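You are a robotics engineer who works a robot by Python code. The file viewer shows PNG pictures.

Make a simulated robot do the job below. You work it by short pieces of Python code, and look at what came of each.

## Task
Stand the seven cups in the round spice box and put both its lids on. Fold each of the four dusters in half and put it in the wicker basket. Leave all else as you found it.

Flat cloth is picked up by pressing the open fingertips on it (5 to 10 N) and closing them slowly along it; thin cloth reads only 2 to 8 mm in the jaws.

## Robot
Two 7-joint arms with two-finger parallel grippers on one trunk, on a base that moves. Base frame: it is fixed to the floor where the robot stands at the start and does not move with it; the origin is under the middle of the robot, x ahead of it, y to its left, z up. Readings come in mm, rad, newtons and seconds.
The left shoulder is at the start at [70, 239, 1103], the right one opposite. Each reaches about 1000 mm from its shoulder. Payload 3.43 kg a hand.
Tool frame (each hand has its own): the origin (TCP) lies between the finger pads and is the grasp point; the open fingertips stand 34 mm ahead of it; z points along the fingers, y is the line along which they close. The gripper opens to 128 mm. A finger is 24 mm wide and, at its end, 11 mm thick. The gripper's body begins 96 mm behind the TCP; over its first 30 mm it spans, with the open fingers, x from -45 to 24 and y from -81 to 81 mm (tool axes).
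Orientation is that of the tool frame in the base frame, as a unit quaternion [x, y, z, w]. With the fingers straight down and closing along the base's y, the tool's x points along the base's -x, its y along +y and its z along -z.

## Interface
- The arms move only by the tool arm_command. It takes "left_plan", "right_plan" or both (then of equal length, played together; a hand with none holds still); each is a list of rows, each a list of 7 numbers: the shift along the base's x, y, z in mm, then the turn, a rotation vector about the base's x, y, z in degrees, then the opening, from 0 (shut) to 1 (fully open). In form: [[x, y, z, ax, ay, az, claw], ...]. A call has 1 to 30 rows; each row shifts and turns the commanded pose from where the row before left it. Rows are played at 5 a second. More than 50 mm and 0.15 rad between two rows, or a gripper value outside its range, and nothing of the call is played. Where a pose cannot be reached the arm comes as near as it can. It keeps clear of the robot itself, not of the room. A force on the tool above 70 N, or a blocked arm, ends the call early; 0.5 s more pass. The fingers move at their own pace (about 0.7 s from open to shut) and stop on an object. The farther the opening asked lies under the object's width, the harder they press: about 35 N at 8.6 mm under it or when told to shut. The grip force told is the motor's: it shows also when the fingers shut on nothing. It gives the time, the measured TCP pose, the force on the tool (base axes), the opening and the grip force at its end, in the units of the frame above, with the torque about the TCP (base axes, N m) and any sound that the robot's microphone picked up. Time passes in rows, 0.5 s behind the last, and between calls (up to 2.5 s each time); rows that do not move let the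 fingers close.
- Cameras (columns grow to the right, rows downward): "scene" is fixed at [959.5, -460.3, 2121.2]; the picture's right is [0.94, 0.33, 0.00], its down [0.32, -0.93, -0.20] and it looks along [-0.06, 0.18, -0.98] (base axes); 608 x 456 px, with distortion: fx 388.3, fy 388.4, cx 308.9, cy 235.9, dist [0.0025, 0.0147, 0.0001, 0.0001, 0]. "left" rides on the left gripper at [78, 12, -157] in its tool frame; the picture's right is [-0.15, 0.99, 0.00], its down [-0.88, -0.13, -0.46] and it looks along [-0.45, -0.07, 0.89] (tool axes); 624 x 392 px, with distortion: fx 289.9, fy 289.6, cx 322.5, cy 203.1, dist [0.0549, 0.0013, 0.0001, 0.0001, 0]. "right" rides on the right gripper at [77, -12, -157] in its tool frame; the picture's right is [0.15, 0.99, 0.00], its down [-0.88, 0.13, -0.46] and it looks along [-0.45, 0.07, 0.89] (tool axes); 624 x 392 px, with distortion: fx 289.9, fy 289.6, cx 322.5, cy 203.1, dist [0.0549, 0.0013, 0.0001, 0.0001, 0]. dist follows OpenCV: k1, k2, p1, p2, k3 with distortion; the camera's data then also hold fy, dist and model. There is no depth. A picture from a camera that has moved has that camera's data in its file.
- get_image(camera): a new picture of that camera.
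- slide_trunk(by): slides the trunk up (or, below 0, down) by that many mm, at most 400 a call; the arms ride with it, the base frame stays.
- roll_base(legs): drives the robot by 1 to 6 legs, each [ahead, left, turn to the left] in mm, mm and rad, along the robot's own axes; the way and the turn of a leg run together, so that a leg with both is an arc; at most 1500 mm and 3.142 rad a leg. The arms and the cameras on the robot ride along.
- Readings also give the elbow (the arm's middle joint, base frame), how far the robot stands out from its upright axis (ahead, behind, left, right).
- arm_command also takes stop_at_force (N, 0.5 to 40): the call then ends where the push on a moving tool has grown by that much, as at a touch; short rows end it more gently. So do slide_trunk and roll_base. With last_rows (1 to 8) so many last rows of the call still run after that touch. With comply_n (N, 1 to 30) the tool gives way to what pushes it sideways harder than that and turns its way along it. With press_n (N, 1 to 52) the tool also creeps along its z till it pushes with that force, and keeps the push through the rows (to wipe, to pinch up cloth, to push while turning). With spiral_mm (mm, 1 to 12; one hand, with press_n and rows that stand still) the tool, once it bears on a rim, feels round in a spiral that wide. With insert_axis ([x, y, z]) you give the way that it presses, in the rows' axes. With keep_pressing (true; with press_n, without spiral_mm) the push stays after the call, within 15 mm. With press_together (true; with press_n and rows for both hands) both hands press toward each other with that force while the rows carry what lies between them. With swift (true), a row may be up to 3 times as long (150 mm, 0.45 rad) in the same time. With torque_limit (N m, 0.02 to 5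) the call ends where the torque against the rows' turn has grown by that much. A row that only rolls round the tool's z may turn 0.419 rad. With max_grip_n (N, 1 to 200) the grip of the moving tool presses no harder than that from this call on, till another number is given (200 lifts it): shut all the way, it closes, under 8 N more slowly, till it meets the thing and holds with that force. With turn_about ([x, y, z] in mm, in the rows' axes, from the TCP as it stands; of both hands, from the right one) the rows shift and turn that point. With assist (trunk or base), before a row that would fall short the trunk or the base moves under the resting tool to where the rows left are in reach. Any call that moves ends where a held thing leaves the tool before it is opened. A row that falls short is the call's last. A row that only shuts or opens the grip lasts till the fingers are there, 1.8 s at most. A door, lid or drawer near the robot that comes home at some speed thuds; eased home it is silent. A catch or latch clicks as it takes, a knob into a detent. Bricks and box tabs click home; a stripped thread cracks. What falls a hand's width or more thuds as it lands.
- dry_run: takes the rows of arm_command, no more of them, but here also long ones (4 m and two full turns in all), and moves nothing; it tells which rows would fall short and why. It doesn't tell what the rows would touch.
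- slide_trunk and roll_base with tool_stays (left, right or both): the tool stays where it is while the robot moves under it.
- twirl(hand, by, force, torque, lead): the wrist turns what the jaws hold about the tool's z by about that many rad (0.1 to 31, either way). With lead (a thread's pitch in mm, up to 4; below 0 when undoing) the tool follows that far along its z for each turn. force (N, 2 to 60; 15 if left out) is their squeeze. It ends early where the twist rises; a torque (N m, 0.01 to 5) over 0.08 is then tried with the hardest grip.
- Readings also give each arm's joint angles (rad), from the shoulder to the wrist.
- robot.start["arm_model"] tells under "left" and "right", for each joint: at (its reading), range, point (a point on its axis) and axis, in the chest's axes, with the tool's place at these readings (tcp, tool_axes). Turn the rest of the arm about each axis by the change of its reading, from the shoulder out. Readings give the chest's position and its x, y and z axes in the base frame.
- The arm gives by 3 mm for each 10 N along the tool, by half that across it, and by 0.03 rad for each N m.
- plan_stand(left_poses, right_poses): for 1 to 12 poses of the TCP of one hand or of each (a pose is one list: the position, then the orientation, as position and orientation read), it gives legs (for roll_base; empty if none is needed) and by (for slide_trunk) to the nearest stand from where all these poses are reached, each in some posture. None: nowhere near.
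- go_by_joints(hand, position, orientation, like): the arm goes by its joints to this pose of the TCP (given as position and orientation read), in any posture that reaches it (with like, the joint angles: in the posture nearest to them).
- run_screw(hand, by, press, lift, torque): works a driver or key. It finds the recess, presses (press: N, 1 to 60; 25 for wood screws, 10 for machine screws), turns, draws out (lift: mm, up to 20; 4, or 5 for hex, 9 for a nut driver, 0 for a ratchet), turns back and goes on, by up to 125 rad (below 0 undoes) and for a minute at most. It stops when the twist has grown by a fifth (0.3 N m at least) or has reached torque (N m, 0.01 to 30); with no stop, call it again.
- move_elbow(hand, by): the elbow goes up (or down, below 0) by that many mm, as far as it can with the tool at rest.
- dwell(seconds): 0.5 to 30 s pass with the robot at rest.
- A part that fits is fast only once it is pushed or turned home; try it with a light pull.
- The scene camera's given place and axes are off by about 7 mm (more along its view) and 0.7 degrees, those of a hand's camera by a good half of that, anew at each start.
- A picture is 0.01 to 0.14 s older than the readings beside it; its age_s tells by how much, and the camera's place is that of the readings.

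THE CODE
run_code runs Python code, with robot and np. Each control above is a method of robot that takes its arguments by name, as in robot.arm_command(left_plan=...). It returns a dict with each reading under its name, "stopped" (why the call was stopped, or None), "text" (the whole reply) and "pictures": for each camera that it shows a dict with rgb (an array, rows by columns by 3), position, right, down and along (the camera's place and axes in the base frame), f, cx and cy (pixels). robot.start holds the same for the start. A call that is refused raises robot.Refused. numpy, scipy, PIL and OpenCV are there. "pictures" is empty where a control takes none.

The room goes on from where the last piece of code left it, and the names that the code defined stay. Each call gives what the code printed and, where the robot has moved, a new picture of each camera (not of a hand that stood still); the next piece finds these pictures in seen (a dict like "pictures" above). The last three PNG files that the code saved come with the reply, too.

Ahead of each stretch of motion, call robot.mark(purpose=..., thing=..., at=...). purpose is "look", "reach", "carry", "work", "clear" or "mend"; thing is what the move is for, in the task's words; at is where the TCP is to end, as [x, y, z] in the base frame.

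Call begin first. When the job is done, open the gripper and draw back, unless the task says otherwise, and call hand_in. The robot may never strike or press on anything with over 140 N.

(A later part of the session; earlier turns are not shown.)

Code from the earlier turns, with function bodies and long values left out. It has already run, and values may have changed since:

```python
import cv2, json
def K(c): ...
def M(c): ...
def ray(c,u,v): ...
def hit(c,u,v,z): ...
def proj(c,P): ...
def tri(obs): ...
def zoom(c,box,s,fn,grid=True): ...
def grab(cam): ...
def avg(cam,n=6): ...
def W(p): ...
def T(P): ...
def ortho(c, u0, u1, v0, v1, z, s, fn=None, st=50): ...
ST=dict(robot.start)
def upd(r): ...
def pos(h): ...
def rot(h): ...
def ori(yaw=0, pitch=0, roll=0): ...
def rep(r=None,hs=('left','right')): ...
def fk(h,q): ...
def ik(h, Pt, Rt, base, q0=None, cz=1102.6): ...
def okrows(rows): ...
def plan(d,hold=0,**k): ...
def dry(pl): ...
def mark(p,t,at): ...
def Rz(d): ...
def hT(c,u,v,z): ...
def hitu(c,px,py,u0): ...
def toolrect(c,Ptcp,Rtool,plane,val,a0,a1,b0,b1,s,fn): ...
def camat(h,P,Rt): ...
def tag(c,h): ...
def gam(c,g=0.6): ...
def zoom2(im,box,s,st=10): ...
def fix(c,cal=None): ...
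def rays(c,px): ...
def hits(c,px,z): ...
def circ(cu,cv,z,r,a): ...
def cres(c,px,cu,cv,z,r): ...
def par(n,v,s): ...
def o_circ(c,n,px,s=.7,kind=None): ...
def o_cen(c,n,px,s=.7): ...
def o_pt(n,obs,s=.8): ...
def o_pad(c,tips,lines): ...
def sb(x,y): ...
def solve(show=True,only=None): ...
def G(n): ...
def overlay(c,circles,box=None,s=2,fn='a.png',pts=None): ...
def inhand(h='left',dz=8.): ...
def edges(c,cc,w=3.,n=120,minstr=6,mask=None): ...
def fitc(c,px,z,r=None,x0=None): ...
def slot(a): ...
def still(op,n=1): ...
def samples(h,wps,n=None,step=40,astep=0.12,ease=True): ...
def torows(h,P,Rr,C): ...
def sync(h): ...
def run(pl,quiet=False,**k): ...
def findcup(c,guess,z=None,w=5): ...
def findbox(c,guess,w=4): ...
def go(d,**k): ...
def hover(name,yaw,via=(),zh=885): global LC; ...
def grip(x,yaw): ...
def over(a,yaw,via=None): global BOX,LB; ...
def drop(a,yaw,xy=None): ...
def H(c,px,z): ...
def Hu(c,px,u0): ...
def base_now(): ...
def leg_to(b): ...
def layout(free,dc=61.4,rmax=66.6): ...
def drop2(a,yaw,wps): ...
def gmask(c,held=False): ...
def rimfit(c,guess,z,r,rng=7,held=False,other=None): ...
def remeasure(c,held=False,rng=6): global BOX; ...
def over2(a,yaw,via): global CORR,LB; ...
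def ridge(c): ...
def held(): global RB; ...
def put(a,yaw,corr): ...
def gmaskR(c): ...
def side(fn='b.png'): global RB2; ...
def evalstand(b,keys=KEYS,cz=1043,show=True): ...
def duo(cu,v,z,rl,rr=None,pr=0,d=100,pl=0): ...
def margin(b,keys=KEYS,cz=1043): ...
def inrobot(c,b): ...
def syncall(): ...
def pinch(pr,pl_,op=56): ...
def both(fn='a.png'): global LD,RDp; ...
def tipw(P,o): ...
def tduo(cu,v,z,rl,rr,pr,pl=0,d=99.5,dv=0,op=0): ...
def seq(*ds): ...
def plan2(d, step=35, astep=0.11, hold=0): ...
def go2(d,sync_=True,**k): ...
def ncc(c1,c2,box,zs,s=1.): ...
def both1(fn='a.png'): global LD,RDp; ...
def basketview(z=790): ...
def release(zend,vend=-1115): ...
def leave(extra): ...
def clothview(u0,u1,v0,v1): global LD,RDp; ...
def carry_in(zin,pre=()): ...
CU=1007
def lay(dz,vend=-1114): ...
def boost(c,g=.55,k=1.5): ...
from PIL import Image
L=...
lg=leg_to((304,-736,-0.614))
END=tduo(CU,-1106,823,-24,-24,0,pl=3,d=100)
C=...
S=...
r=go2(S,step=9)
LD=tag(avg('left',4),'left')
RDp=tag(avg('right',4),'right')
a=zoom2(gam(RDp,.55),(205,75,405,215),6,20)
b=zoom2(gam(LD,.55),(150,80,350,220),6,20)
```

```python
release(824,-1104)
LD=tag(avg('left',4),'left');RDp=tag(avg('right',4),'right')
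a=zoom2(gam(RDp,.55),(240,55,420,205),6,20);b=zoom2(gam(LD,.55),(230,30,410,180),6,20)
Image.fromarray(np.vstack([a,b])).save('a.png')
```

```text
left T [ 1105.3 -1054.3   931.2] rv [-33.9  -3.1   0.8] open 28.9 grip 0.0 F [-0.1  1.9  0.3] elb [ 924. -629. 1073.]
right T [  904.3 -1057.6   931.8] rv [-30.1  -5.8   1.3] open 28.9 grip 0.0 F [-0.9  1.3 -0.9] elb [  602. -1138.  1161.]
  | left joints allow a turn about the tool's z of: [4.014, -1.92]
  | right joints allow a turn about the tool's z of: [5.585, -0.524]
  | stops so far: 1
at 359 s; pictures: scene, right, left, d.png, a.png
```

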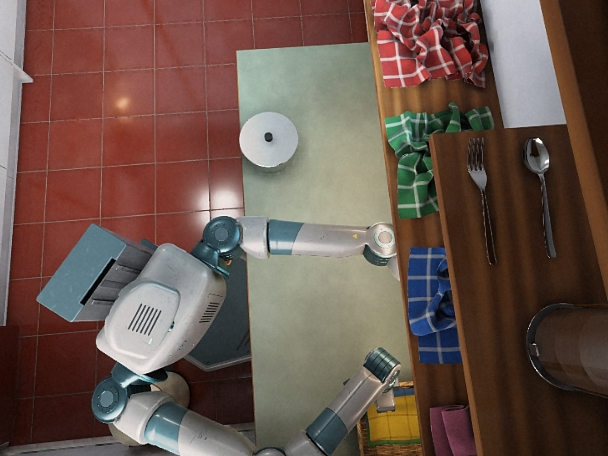

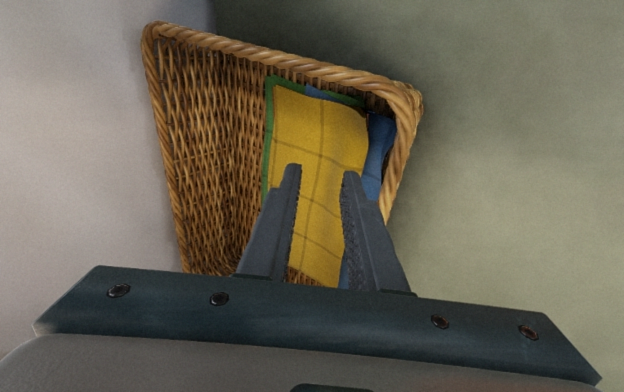

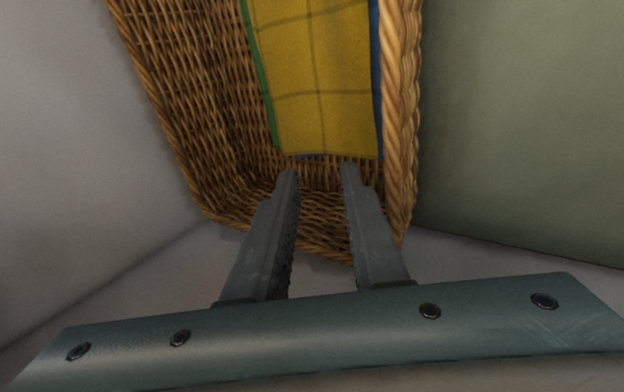

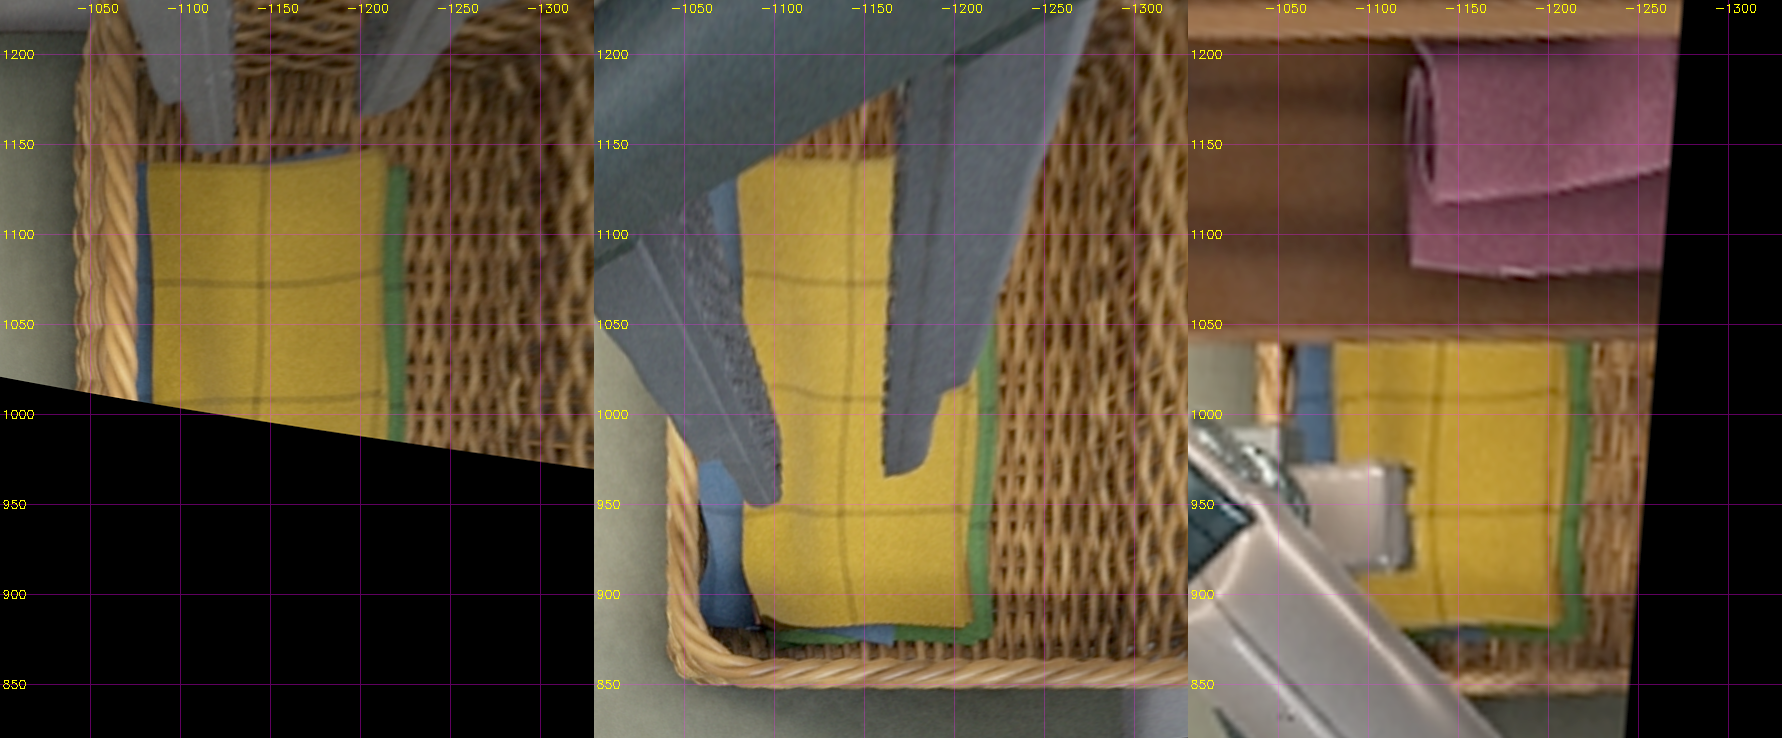

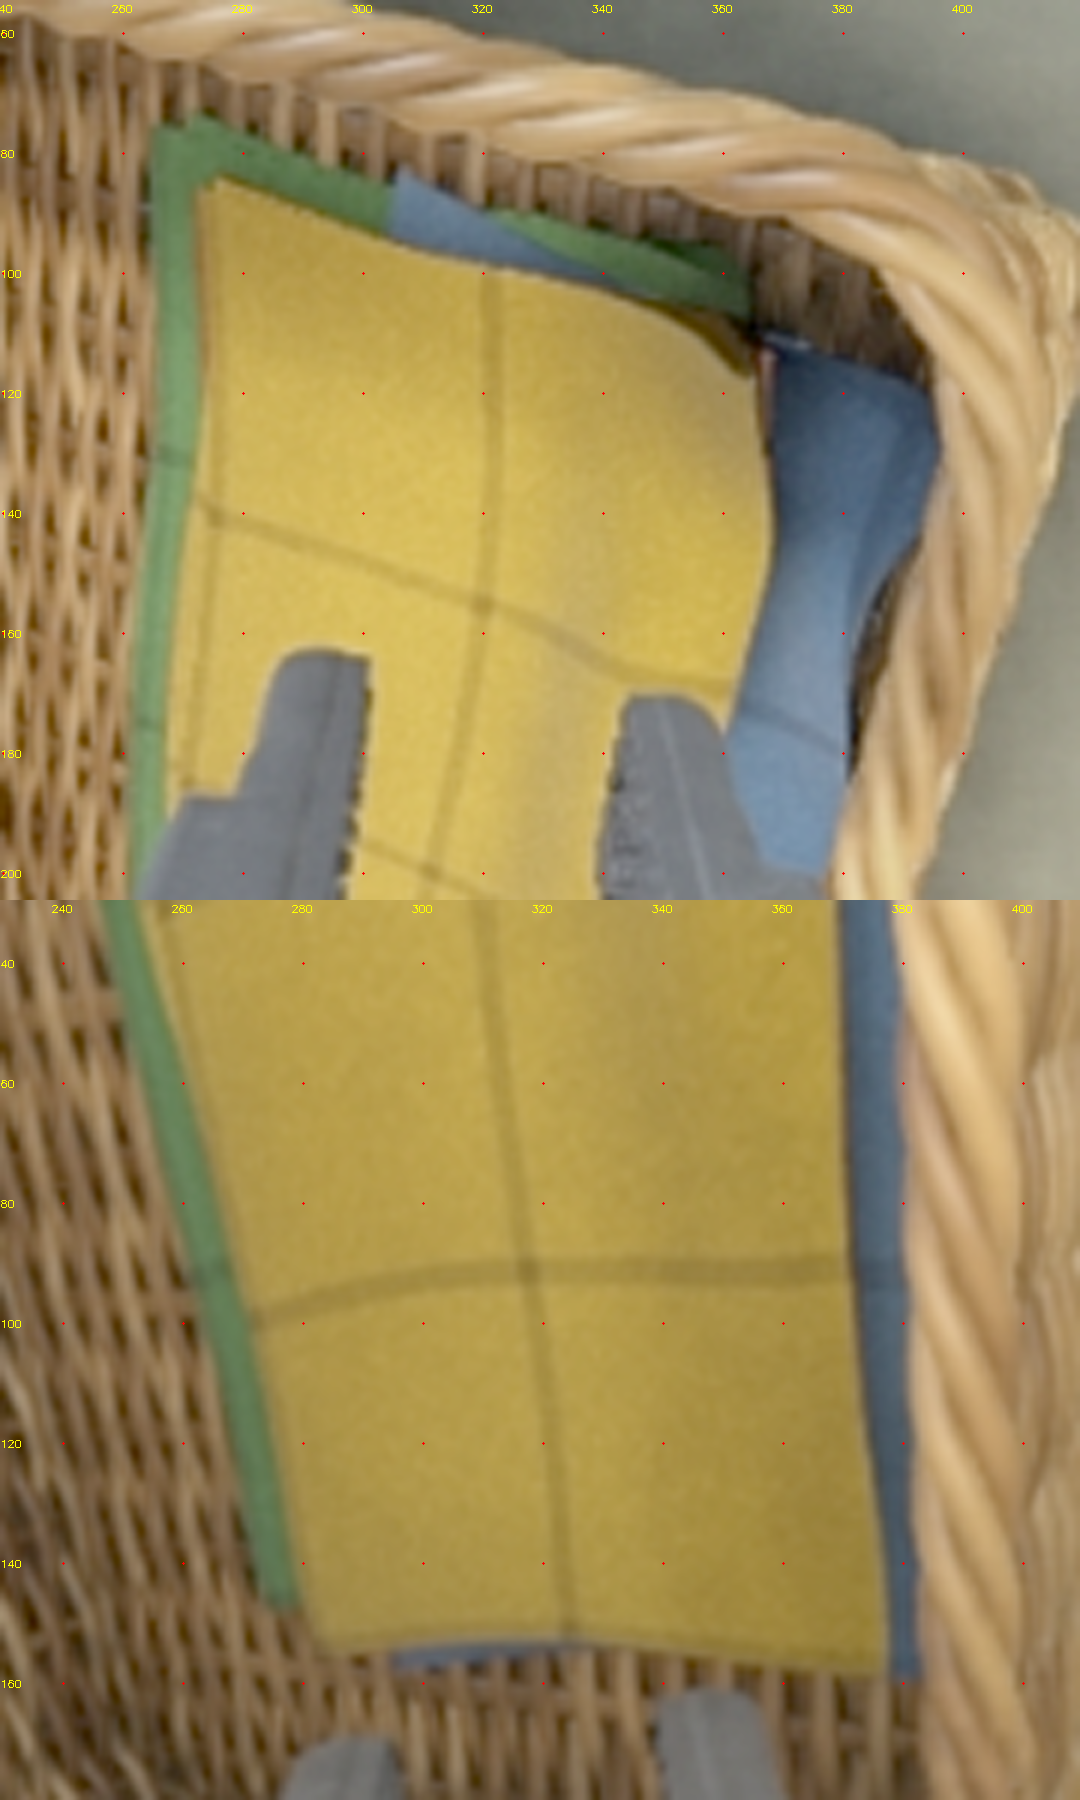

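```python
A=leave([tduo(930,-945,912,-34,-12,10,d=100,op=64),tduo(800,-890,912,-32,-6,11,d=100,op=110),tduo(725,-870,912,-25,-4,9,d=100,op=128)])
b=base_now()
for h in('left','right'):
    q=ST[h+'_joint angles']
    for w in A[h]:
        e,q,el=ik(h,w[0],w[1],b,q,1056);wr=w[0]-236*T(w[1].apply([0,0,1.]));print(h,np.round(w[0]),e,el,wr.round())
mark('clear','dusters',A['left'][-1][0])
r=go2(A,step=34)
s0=robot.start['pictures']['scene']['rgb'];s1=avg('scene',4)['rgb']
Image.fromarray(np.vstack([cv2.resize(np.ascontiguousarray(x),(1216,912),interpolation=cv2.INTER_CUBIC) for x in(s0,s1)])).save('a.png')
```

```text
left [ 1103. -1008.   950.] 0.0 [ 922. -570. 1060.] [1095. -853. 1128.]
left [1030. -926.  940.] 0.0 [ 912. -485. 1067.] [1030. -794. 1136.]
left [ 900. -872.  941.] 0.0 [ 890. -416. 1073.] [ 900. -747. 1141.]
left [ 825. -856.  943.] 0.0 [ 895. -431. 1092.] [ 825. -756. 1157.]
right [  897. -1016.   954.] 0.0 [  594. -1142.  1171.] [ 848. -918. 1163.]
right [ 824. -938.  945.] 0.0 [  586. -1164.  1162.] [ 783. -890. 1172.]
right [ 694. -887.  945.] 0.0 [  567. -1190.  1174.] [ 648. -862. 1176.]
right [ 620. -868.  945.] 0.0 [  564. -1189.  1186.] [ 583. -851. 1178.]
left T [ 824.5 -855.2  942.5] rv [-25.2  -0.    0.1] open 125.8 grip 0.1 F [-0.   1.   0.1] elb [ 900. -431. 1096.]
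right T [ 618.6 -867.   946.1] rv [-3.9 -9.3  0.3] open 125.8 grip 0.0 F [-0.4  0.1 -0.3] elb [  572. -1188.  1176.]
  | left joints allow a turn about the tool's z of: [4.887, -1.047]
  | right joints allow a turn about the tool's z of: [5.585, -1.396]
  | stops so far: 1
at 363 s; pictures: scene, right, left, a.png
```

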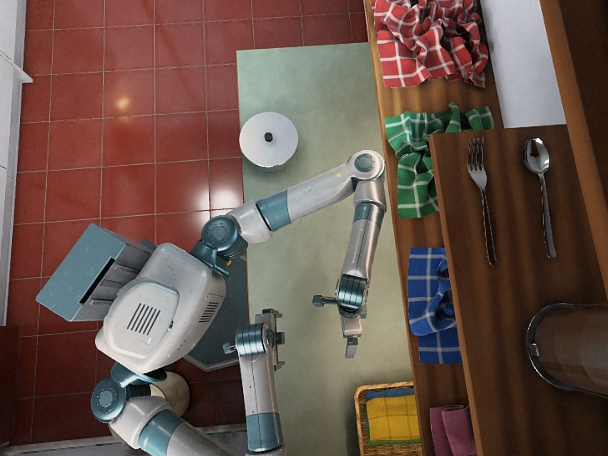

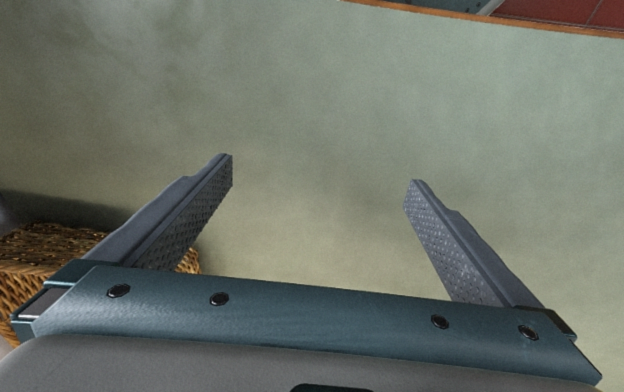

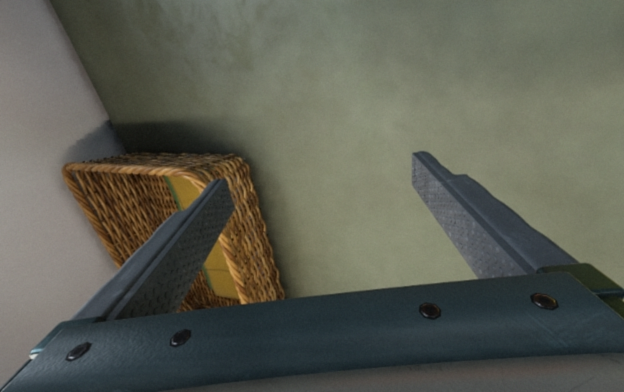

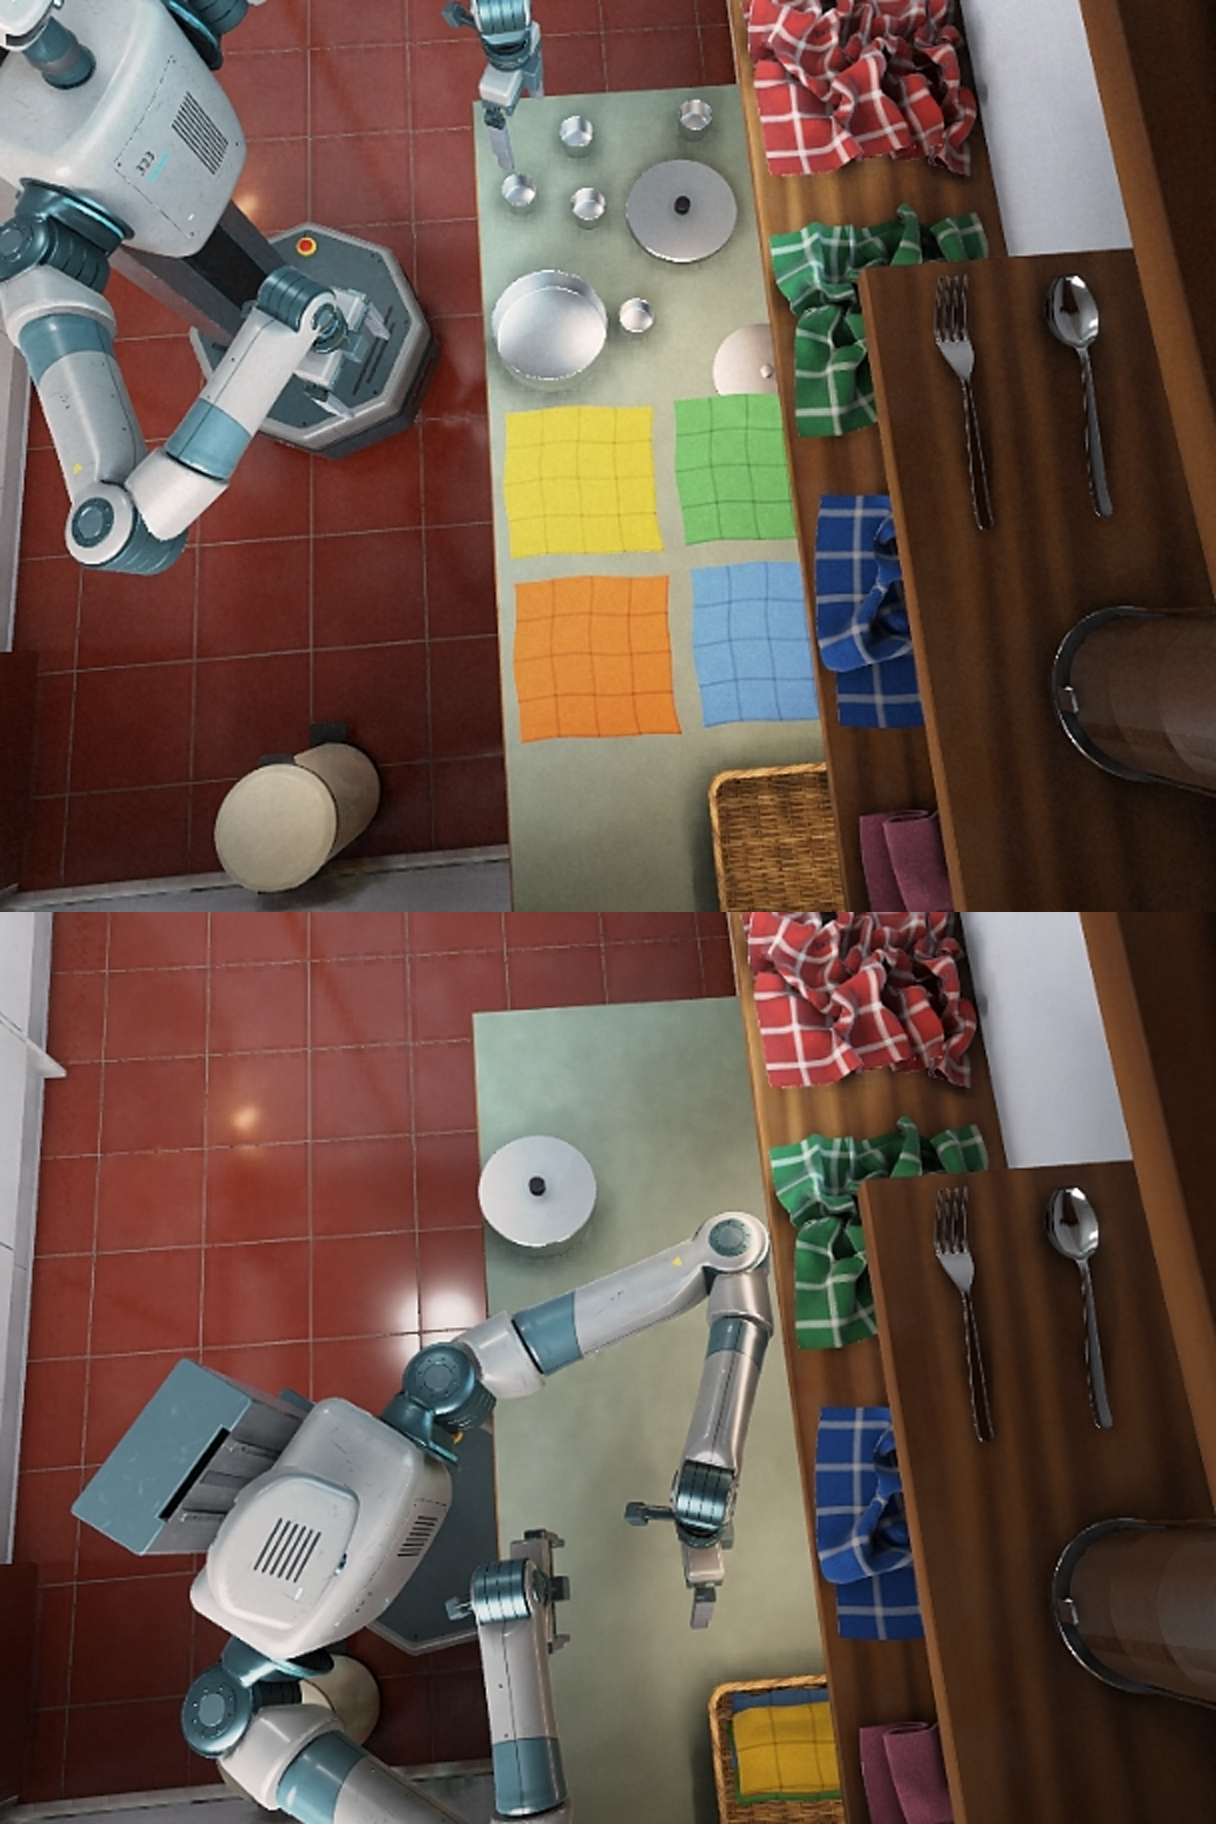

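Request:
hand_in()

```text
Handed in.
```

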